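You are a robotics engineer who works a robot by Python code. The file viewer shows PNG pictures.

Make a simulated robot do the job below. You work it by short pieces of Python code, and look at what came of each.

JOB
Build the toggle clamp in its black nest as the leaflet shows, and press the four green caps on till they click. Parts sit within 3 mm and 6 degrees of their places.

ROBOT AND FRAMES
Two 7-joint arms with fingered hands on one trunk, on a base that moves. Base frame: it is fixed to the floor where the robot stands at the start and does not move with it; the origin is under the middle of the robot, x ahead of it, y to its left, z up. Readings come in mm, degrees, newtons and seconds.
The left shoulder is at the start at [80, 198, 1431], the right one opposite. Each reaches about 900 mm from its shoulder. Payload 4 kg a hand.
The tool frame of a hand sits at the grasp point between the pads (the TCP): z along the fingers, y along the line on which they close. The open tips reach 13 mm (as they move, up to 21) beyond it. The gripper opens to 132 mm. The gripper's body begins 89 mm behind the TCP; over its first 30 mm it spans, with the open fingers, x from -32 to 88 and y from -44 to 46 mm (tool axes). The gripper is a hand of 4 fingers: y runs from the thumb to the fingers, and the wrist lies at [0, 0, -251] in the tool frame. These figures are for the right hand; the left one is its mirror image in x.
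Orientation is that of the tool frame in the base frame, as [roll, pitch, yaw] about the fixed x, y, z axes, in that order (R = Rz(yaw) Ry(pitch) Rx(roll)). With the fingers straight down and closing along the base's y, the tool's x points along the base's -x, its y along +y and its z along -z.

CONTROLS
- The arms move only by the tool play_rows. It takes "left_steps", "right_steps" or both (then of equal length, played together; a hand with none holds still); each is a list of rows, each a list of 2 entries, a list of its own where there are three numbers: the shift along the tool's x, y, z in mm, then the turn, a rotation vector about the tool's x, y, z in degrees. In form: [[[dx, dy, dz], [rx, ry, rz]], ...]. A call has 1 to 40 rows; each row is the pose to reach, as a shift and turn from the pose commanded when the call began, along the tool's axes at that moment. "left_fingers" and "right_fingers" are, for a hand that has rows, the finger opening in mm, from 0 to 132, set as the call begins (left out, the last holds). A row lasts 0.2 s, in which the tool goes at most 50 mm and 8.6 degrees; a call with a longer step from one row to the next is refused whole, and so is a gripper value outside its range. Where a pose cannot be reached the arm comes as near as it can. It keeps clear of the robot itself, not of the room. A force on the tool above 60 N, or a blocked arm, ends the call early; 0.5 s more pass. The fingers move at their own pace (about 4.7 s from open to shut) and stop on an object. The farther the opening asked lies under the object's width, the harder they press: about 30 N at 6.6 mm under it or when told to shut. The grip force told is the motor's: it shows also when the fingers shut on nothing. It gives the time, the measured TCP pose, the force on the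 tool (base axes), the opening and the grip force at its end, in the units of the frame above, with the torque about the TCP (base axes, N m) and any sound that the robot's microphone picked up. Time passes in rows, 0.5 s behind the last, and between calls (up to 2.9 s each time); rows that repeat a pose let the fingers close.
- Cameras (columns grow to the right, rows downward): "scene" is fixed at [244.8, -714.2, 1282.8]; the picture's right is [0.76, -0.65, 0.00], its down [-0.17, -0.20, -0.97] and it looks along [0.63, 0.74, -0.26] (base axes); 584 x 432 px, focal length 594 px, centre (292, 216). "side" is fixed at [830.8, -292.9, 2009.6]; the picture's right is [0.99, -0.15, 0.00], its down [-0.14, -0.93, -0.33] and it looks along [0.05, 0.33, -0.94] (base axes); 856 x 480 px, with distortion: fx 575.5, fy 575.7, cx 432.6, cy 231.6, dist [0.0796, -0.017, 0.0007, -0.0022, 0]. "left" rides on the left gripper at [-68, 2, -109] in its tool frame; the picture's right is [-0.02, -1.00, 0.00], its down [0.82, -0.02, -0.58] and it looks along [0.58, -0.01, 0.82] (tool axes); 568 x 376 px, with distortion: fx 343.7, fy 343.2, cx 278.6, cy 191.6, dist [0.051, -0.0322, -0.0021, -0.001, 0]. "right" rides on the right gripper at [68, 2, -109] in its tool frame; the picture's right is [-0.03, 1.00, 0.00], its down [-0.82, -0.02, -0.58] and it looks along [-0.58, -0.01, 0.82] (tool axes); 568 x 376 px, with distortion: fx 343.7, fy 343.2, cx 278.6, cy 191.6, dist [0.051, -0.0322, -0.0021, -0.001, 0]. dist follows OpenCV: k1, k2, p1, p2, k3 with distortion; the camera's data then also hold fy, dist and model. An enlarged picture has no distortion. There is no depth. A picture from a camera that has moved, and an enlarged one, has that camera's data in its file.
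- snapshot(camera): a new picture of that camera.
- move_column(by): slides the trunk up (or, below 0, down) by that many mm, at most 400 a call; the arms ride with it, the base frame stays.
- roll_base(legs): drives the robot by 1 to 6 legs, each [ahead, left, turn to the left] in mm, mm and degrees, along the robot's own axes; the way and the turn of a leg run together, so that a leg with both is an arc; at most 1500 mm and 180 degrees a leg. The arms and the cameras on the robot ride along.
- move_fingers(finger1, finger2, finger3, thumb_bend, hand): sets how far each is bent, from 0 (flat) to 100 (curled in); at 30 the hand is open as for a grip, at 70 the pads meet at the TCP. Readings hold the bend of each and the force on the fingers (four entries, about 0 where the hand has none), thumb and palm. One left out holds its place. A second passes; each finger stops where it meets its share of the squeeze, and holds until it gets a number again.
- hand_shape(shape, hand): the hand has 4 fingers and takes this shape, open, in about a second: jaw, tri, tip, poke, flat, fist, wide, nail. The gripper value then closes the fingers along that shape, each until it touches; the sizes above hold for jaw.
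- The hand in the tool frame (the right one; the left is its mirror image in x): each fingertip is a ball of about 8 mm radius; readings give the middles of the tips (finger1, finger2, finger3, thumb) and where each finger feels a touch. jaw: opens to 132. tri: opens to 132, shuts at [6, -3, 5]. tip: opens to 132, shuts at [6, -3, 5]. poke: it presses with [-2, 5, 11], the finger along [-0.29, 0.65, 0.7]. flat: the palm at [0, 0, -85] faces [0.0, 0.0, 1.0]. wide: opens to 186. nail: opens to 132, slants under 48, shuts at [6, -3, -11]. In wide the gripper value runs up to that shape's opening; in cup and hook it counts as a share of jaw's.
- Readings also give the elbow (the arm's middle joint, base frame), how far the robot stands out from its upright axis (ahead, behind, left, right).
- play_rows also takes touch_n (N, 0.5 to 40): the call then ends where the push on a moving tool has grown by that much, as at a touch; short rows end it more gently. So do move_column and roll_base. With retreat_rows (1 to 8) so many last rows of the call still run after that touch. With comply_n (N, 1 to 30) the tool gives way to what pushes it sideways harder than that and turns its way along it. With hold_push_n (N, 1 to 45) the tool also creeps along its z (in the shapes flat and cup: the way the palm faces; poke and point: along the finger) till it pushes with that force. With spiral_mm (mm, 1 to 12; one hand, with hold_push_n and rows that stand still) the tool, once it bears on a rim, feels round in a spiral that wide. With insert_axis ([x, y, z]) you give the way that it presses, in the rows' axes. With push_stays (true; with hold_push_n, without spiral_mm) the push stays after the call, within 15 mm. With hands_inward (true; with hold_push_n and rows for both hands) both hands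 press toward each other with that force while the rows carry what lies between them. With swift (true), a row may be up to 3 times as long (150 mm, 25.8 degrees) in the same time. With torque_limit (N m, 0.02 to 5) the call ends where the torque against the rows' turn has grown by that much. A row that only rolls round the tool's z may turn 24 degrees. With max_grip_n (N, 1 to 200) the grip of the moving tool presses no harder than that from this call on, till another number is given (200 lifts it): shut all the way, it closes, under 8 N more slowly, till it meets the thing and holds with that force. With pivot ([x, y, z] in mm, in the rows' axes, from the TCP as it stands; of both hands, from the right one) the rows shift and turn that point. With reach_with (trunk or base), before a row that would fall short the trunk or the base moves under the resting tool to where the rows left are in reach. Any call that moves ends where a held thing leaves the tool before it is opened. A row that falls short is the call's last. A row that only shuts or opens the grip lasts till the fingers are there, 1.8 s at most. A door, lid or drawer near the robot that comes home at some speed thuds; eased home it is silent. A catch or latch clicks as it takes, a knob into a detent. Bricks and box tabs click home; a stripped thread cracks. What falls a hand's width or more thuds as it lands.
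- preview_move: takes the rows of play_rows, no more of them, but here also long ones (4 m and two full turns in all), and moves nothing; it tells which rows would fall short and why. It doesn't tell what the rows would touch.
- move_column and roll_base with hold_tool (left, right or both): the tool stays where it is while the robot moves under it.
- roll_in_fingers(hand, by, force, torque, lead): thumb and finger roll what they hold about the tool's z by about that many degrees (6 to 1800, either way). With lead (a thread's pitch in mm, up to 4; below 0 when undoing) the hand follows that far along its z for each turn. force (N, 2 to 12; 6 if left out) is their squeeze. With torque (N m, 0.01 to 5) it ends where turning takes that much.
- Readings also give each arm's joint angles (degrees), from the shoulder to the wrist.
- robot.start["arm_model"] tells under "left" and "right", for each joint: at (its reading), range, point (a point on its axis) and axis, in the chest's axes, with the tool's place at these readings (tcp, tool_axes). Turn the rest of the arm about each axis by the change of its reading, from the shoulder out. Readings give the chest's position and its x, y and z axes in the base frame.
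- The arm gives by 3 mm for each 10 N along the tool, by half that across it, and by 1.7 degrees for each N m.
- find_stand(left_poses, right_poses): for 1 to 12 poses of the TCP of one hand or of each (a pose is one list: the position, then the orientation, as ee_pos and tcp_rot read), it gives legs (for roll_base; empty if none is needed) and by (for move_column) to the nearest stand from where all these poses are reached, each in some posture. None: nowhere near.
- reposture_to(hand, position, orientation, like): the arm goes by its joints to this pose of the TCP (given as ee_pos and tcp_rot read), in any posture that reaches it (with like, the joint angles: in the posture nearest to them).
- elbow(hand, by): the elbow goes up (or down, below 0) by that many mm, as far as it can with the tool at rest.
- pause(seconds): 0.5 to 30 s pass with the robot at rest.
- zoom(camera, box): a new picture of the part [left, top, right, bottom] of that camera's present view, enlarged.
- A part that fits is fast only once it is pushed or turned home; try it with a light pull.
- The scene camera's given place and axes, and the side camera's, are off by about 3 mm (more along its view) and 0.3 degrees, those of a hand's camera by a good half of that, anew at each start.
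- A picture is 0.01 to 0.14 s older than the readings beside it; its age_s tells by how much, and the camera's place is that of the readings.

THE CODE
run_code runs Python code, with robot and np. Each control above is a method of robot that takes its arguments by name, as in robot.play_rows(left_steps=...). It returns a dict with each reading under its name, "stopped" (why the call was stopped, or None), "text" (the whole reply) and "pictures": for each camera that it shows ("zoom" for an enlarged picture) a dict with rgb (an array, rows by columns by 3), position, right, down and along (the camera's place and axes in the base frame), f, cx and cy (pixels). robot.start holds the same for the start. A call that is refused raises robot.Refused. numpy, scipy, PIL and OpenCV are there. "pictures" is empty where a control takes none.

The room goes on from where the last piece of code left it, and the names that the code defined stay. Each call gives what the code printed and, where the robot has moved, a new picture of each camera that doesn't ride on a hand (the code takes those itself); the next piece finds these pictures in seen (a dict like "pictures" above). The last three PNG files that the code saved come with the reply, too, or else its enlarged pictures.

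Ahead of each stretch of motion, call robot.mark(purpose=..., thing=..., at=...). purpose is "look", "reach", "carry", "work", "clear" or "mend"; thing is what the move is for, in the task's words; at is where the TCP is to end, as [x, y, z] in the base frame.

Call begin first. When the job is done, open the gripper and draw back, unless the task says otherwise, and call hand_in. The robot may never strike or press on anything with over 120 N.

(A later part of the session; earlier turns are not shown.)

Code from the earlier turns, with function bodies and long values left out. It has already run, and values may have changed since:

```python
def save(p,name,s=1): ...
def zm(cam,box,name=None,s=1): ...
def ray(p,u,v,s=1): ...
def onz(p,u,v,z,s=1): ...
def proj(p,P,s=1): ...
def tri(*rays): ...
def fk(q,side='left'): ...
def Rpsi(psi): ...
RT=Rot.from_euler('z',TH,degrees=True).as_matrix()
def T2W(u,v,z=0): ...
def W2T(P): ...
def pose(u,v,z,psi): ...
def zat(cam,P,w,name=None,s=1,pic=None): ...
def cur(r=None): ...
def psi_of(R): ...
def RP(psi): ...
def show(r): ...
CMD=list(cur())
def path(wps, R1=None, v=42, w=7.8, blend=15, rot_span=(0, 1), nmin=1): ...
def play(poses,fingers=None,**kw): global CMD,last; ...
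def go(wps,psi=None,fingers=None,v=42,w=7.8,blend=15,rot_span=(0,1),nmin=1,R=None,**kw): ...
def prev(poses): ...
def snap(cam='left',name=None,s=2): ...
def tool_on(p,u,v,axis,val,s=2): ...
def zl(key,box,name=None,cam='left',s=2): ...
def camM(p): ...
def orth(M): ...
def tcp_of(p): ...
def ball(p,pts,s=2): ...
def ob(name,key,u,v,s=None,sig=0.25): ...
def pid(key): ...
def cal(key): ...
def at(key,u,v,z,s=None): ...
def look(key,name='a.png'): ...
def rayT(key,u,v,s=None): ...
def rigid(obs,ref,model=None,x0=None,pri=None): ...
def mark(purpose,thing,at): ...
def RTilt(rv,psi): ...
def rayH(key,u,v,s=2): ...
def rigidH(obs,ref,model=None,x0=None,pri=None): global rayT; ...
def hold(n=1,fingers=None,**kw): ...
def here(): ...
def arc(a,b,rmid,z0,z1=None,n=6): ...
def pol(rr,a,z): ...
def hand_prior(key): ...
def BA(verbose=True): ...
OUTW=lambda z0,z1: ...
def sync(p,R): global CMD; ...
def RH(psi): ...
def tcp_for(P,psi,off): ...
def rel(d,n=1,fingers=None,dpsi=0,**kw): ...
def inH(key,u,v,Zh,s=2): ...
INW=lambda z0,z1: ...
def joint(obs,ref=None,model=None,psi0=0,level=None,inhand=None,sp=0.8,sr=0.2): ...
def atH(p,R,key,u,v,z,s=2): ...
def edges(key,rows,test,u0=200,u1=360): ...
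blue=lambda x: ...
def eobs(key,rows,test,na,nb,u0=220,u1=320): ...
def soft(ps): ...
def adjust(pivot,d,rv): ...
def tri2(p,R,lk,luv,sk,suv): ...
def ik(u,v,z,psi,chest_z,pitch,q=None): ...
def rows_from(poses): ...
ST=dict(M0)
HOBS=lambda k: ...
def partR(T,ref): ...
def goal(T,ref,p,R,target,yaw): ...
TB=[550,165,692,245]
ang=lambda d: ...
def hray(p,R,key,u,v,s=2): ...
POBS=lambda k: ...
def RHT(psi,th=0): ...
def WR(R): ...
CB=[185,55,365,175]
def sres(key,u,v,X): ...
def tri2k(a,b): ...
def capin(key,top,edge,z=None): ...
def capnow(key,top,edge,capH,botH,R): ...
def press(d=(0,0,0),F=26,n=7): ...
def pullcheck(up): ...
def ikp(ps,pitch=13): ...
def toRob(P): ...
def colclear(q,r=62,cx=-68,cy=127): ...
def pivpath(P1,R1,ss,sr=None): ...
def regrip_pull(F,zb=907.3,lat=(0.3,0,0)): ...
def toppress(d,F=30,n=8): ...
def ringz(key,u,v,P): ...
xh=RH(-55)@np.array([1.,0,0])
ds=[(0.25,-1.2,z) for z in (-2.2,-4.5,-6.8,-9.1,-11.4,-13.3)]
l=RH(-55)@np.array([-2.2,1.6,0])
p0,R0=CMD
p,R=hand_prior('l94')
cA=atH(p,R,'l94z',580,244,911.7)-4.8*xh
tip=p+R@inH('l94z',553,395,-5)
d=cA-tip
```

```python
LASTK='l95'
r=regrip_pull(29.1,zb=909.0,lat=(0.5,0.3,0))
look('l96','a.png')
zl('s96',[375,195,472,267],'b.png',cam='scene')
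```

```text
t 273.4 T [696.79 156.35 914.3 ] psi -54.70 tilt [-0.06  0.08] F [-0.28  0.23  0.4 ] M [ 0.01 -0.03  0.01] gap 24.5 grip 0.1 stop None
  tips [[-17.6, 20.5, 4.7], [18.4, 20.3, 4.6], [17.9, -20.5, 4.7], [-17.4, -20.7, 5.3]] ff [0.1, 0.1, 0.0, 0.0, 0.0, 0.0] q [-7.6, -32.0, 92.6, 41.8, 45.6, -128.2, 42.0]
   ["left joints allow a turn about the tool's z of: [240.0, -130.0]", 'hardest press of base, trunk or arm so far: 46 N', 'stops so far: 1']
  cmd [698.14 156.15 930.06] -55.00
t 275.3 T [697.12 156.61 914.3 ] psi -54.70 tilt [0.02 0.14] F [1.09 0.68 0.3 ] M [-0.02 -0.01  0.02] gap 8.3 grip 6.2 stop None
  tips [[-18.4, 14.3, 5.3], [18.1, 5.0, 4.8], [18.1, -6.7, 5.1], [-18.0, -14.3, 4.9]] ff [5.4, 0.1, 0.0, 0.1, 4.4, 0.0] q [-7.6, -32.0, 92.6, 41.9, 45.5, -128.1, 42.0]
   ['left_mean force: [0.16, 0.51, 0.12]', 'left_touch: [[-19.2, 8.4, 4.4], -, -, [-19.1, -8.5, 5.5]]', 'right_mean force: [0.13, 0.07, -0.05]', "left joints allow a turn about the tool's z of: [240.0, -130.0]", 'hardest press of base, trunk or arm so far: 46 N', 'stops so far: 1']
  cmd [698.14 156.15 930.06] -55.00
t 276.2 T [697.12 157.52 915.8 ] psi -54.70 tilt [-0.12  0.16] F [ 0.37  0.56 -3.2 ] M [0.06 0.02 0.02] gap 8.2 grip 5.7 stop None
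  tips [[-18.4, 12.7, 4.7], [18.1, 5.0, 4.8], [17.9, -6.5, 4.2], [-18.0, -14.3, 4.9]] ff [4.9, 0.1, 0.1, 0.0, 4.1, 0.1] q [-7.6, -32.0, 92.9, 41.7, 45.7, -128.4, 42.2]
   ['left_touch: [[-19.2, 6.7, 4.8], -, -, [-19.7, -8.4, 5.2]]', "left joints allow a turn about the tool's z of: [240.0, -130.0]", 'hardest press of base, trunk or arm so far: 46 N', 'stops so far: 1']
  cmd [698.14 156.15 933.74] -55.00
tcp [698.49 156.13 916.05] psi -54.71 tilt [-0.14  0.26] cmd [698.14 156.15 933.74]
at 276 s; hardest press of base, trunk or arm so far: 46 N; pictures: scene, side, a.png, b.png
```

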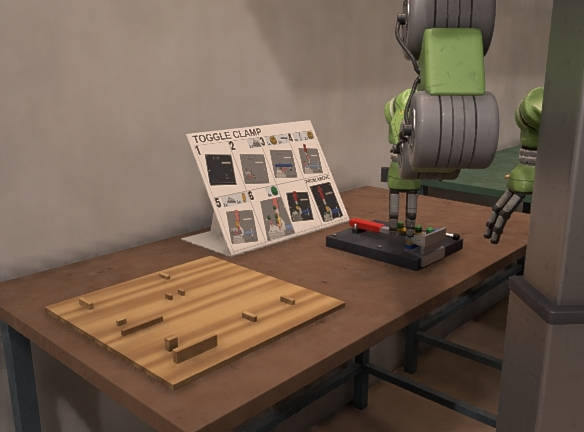

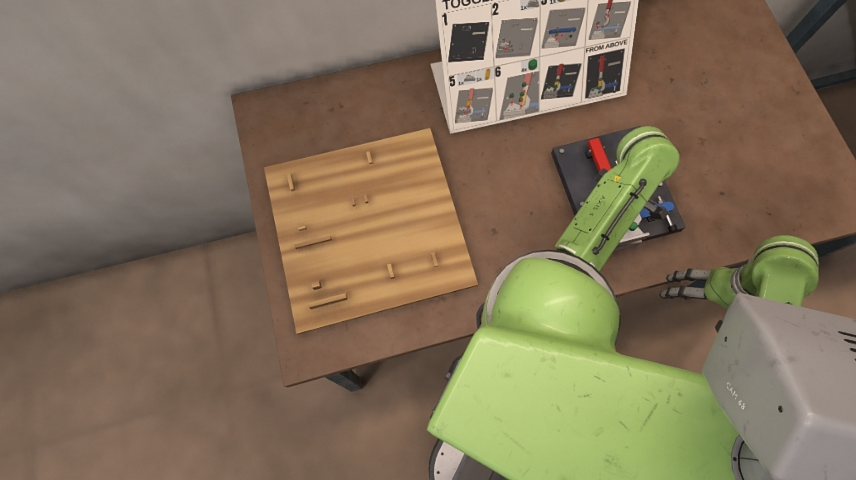

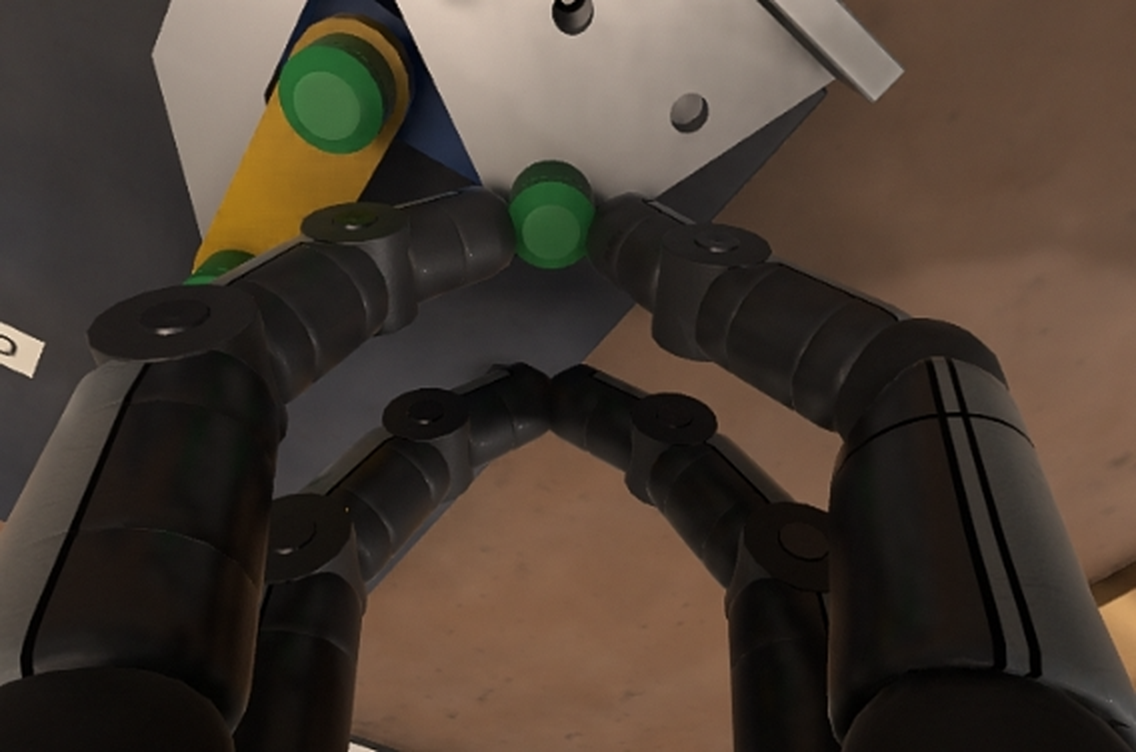

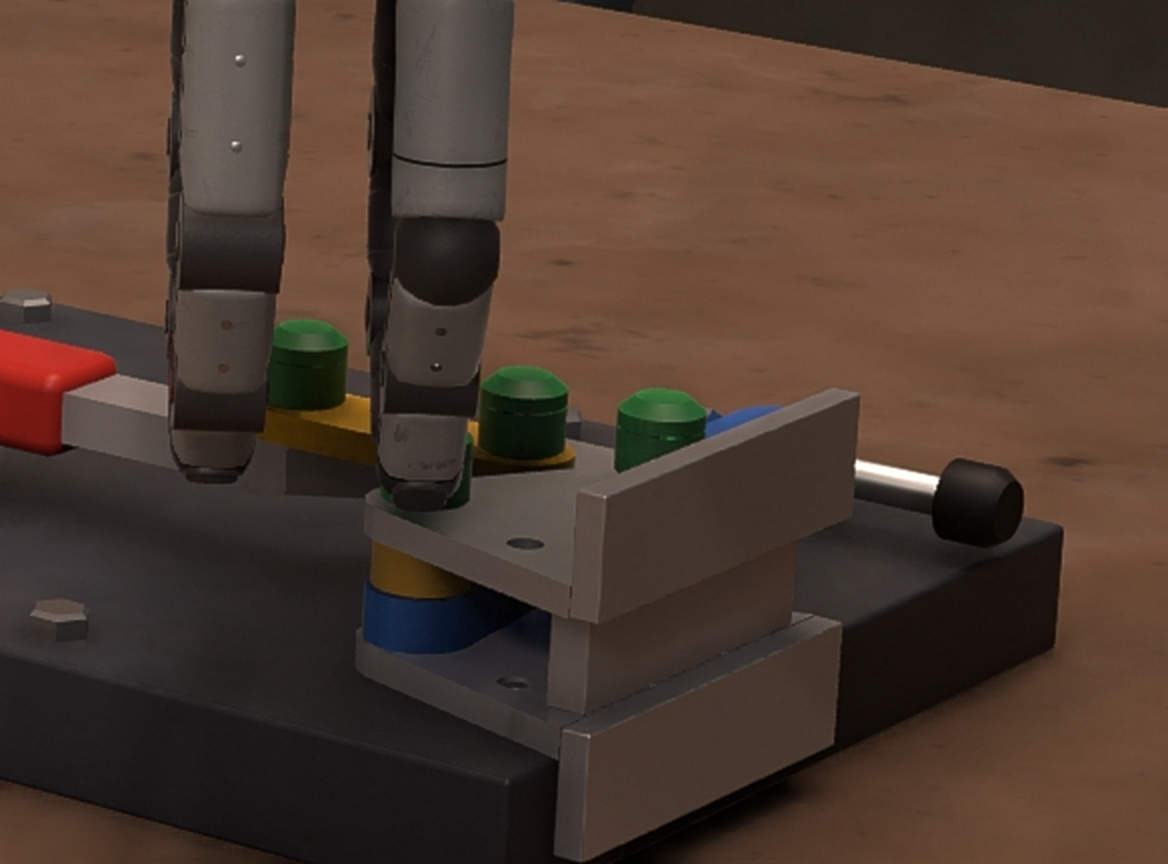

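```python
end=pol(440,78,975)
mark('clear','toggle clamp',end)
r=rel([0,0,-1],2,26,max_grip_n=200)
look('l97',None);sync(*hand_prior('l97'));h=here()
ps=path([h+[0,0,32],pol(420,46,958),pol(440,60,970),end],None,v=36,blend=12)
cl=[round(colclear(x)) for x in ikp(ps,8)];print(cl)
if min(cl)>8:
    r=play(ps,90)
zl('t98',[545,120,705,260],'a.png',cam='side',s=1.5)
zl('s98',[375,195,472,267],'b.png',cam='scene')
zl('t98z',TB,'c.png',cam='side',s=1.5)
```

```text
t 277.6 T [696.28 156.31 917.3 ] psi -54.80 tilt [0.02 0.14] F [0.41 0.05 0.6 ] M [-0.    0.06 -0.05] gap 25.6 grip 0.1 stop None
  tips [[-18.3, 21.0, 5.1], [17.6, 20.5, 4.9], [18.1, -20.1, 5.3], [-18.4, -21.1, 5.6]] ff [0.1, 0.0, 0.1, 0.0, 0.1, 0.0] q [-7.6, -32.3, 93.1, 41.8, 45.9, -128.5, 42.2]
   ["left joints allow a turn about the tool's z of: [240.0, -130.0]", 'hardest press of base, trunk or arm so far: 46 N', 'stops so far: 1']
  cmd [698.14 156.15 932.74] -55.00
tcp [697.05 156.72 916.97] psi -54.75 tilt [-0.11  0.2 ] cmd [698.14 156.15 932.74]
[38, 33, 26, 34, 45, 60, 63, 61, 64, 67, 69]
t 281.0 T [489.34 346.25 974.3 ] psi -54.80 tilt [0.02 0.14] F [-0.25  0.43 -0.2 ] M [ 0.    0.01 -0.02] gap 88.0 grip 0.0 stop None
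  tips [[-18.5, 52.7, 5.3], [18.3, 52.1, 4.8], [18.1, -52.1, 5.0], [-17.4, -52.3, 6.0]] ff [0.1, 0.1, 0.1, 0.0, 0.0, 0.1] q [31.8, -11.9, 88.4, 32.4, 53.5, -139.5, 10.4]
   ["left joints allow a turn about the tool's z of: [200.0, -160.0]", 'hardest press of base, trunk or arm so far: 46 N', 'stops so far: 1']
  cmd [489.48 345.38 975.  ] -54.78
at 281 s; hardest press of base, trunk or arm so far: 46 N; pictures: scene, side, a.png, b.png, c.png
```

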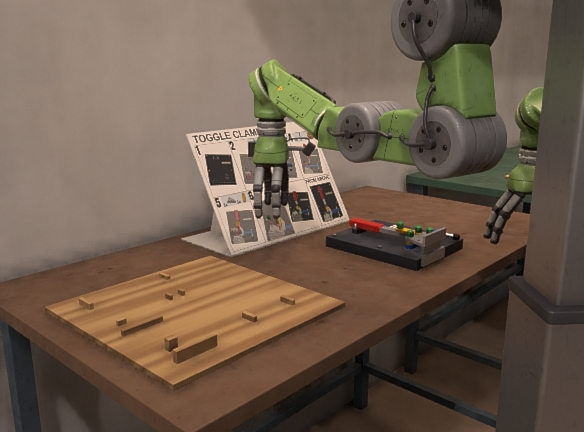

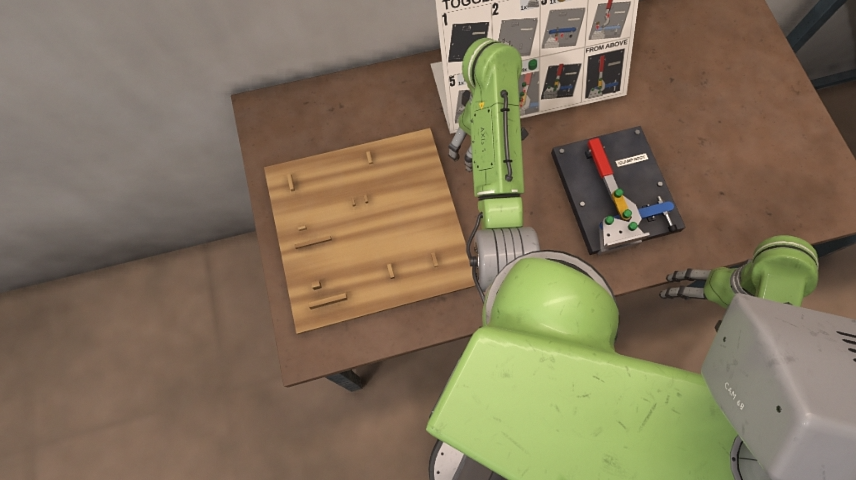

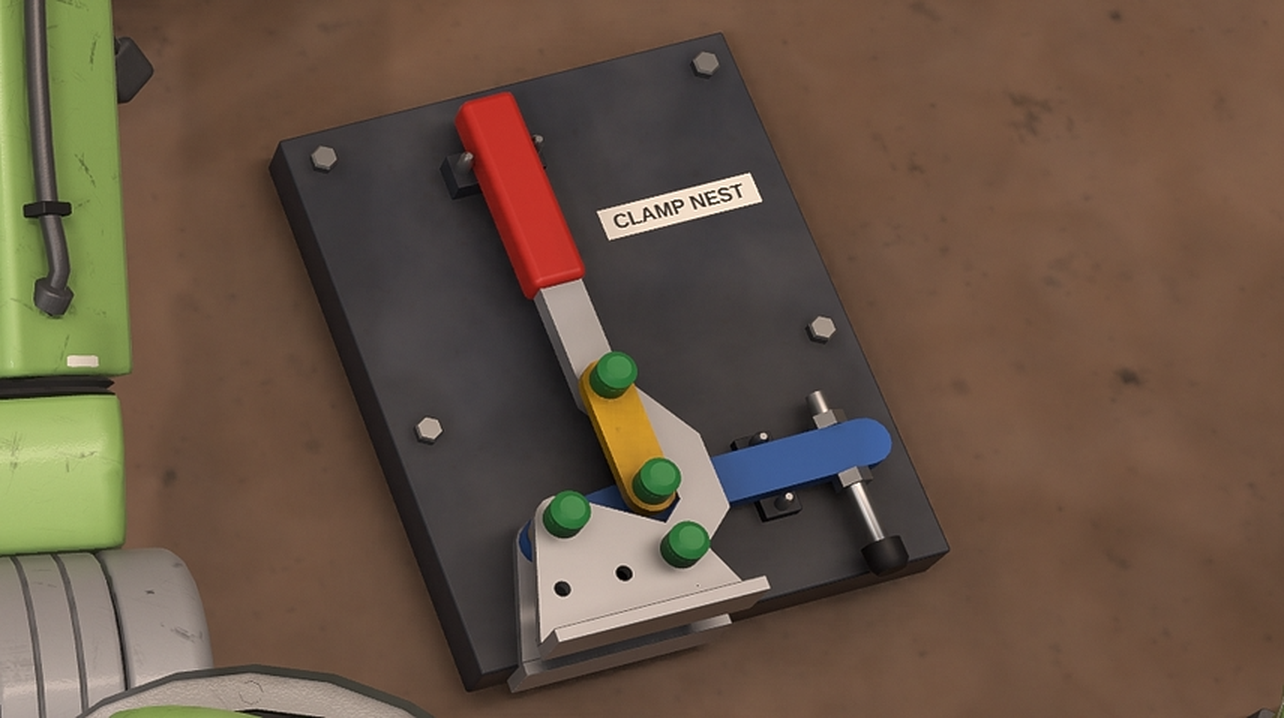

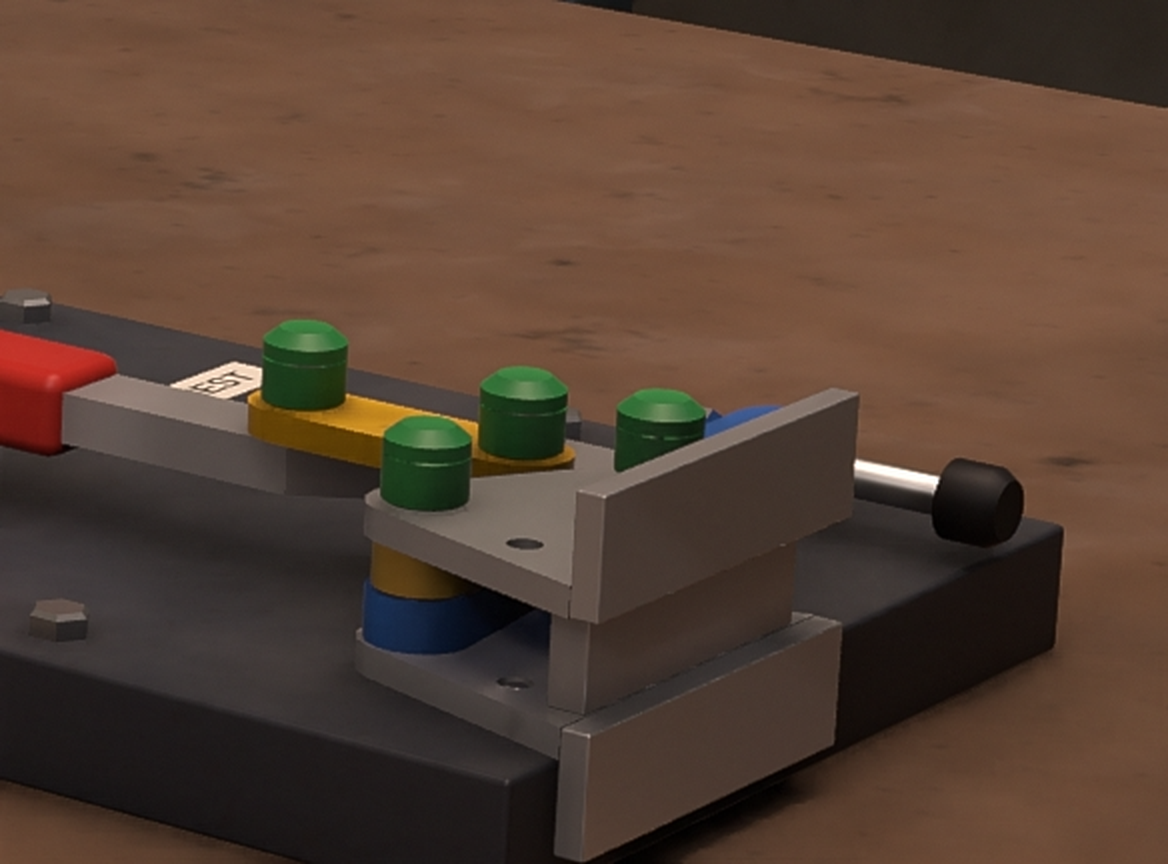

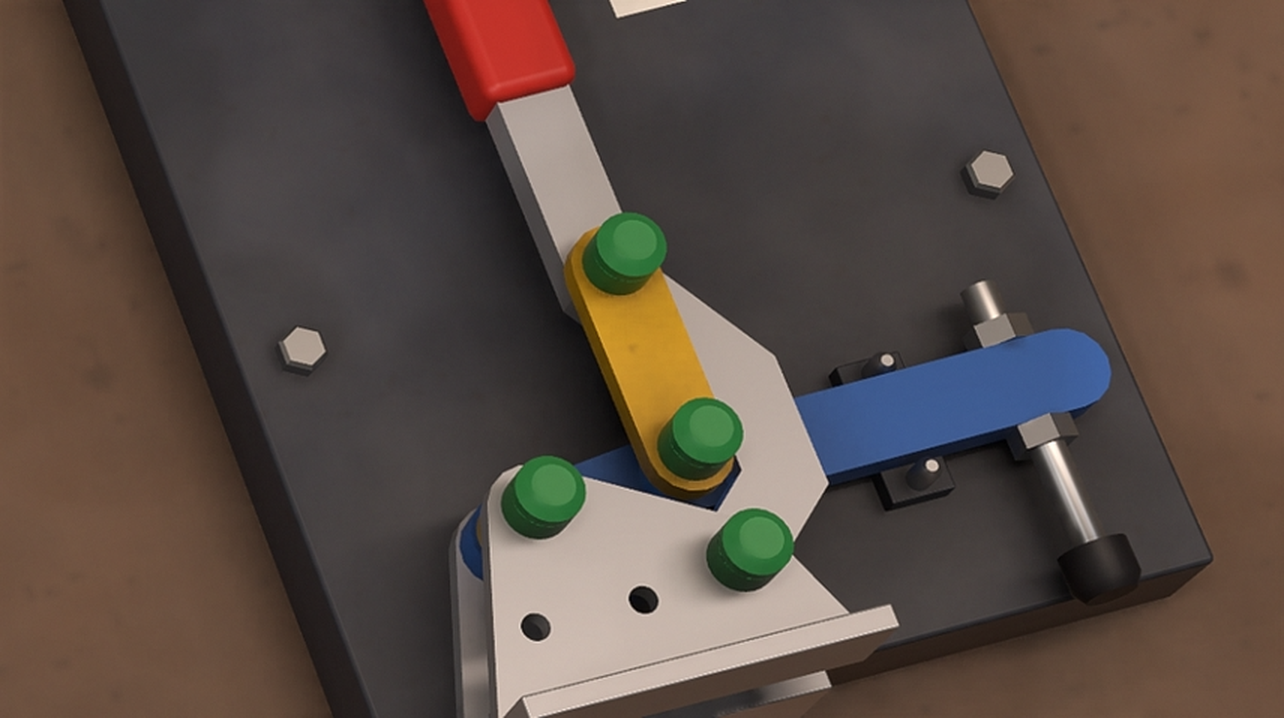

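```python
for k,a,b,ring in (('A',(551,483),(428,425),(426,466)),('B',(761,536),(661,397),(660,438)),('C',(713,425),(524,375),(523,413)),('D',(634,239),(306,329),(305,365))):
    print(k,tri2k(('t98z',*a),('s98',*b))-ST[k],ringz('s98',*ring,ST[k]))
```

```text
A [ 0.08 -0.08  5.11] 905.03
B [ 0.21 -0.16  6.53] 906.38
C [0.2  0.04 5.12] 905.45
D [0.89 0.23 4.92] 905.7
at 281 s; hardest press of base, trunk or arm so far: 46 N; pictures: none, as the robot has not moved
```

Request:
hand_in()

```text
Handed in.
```

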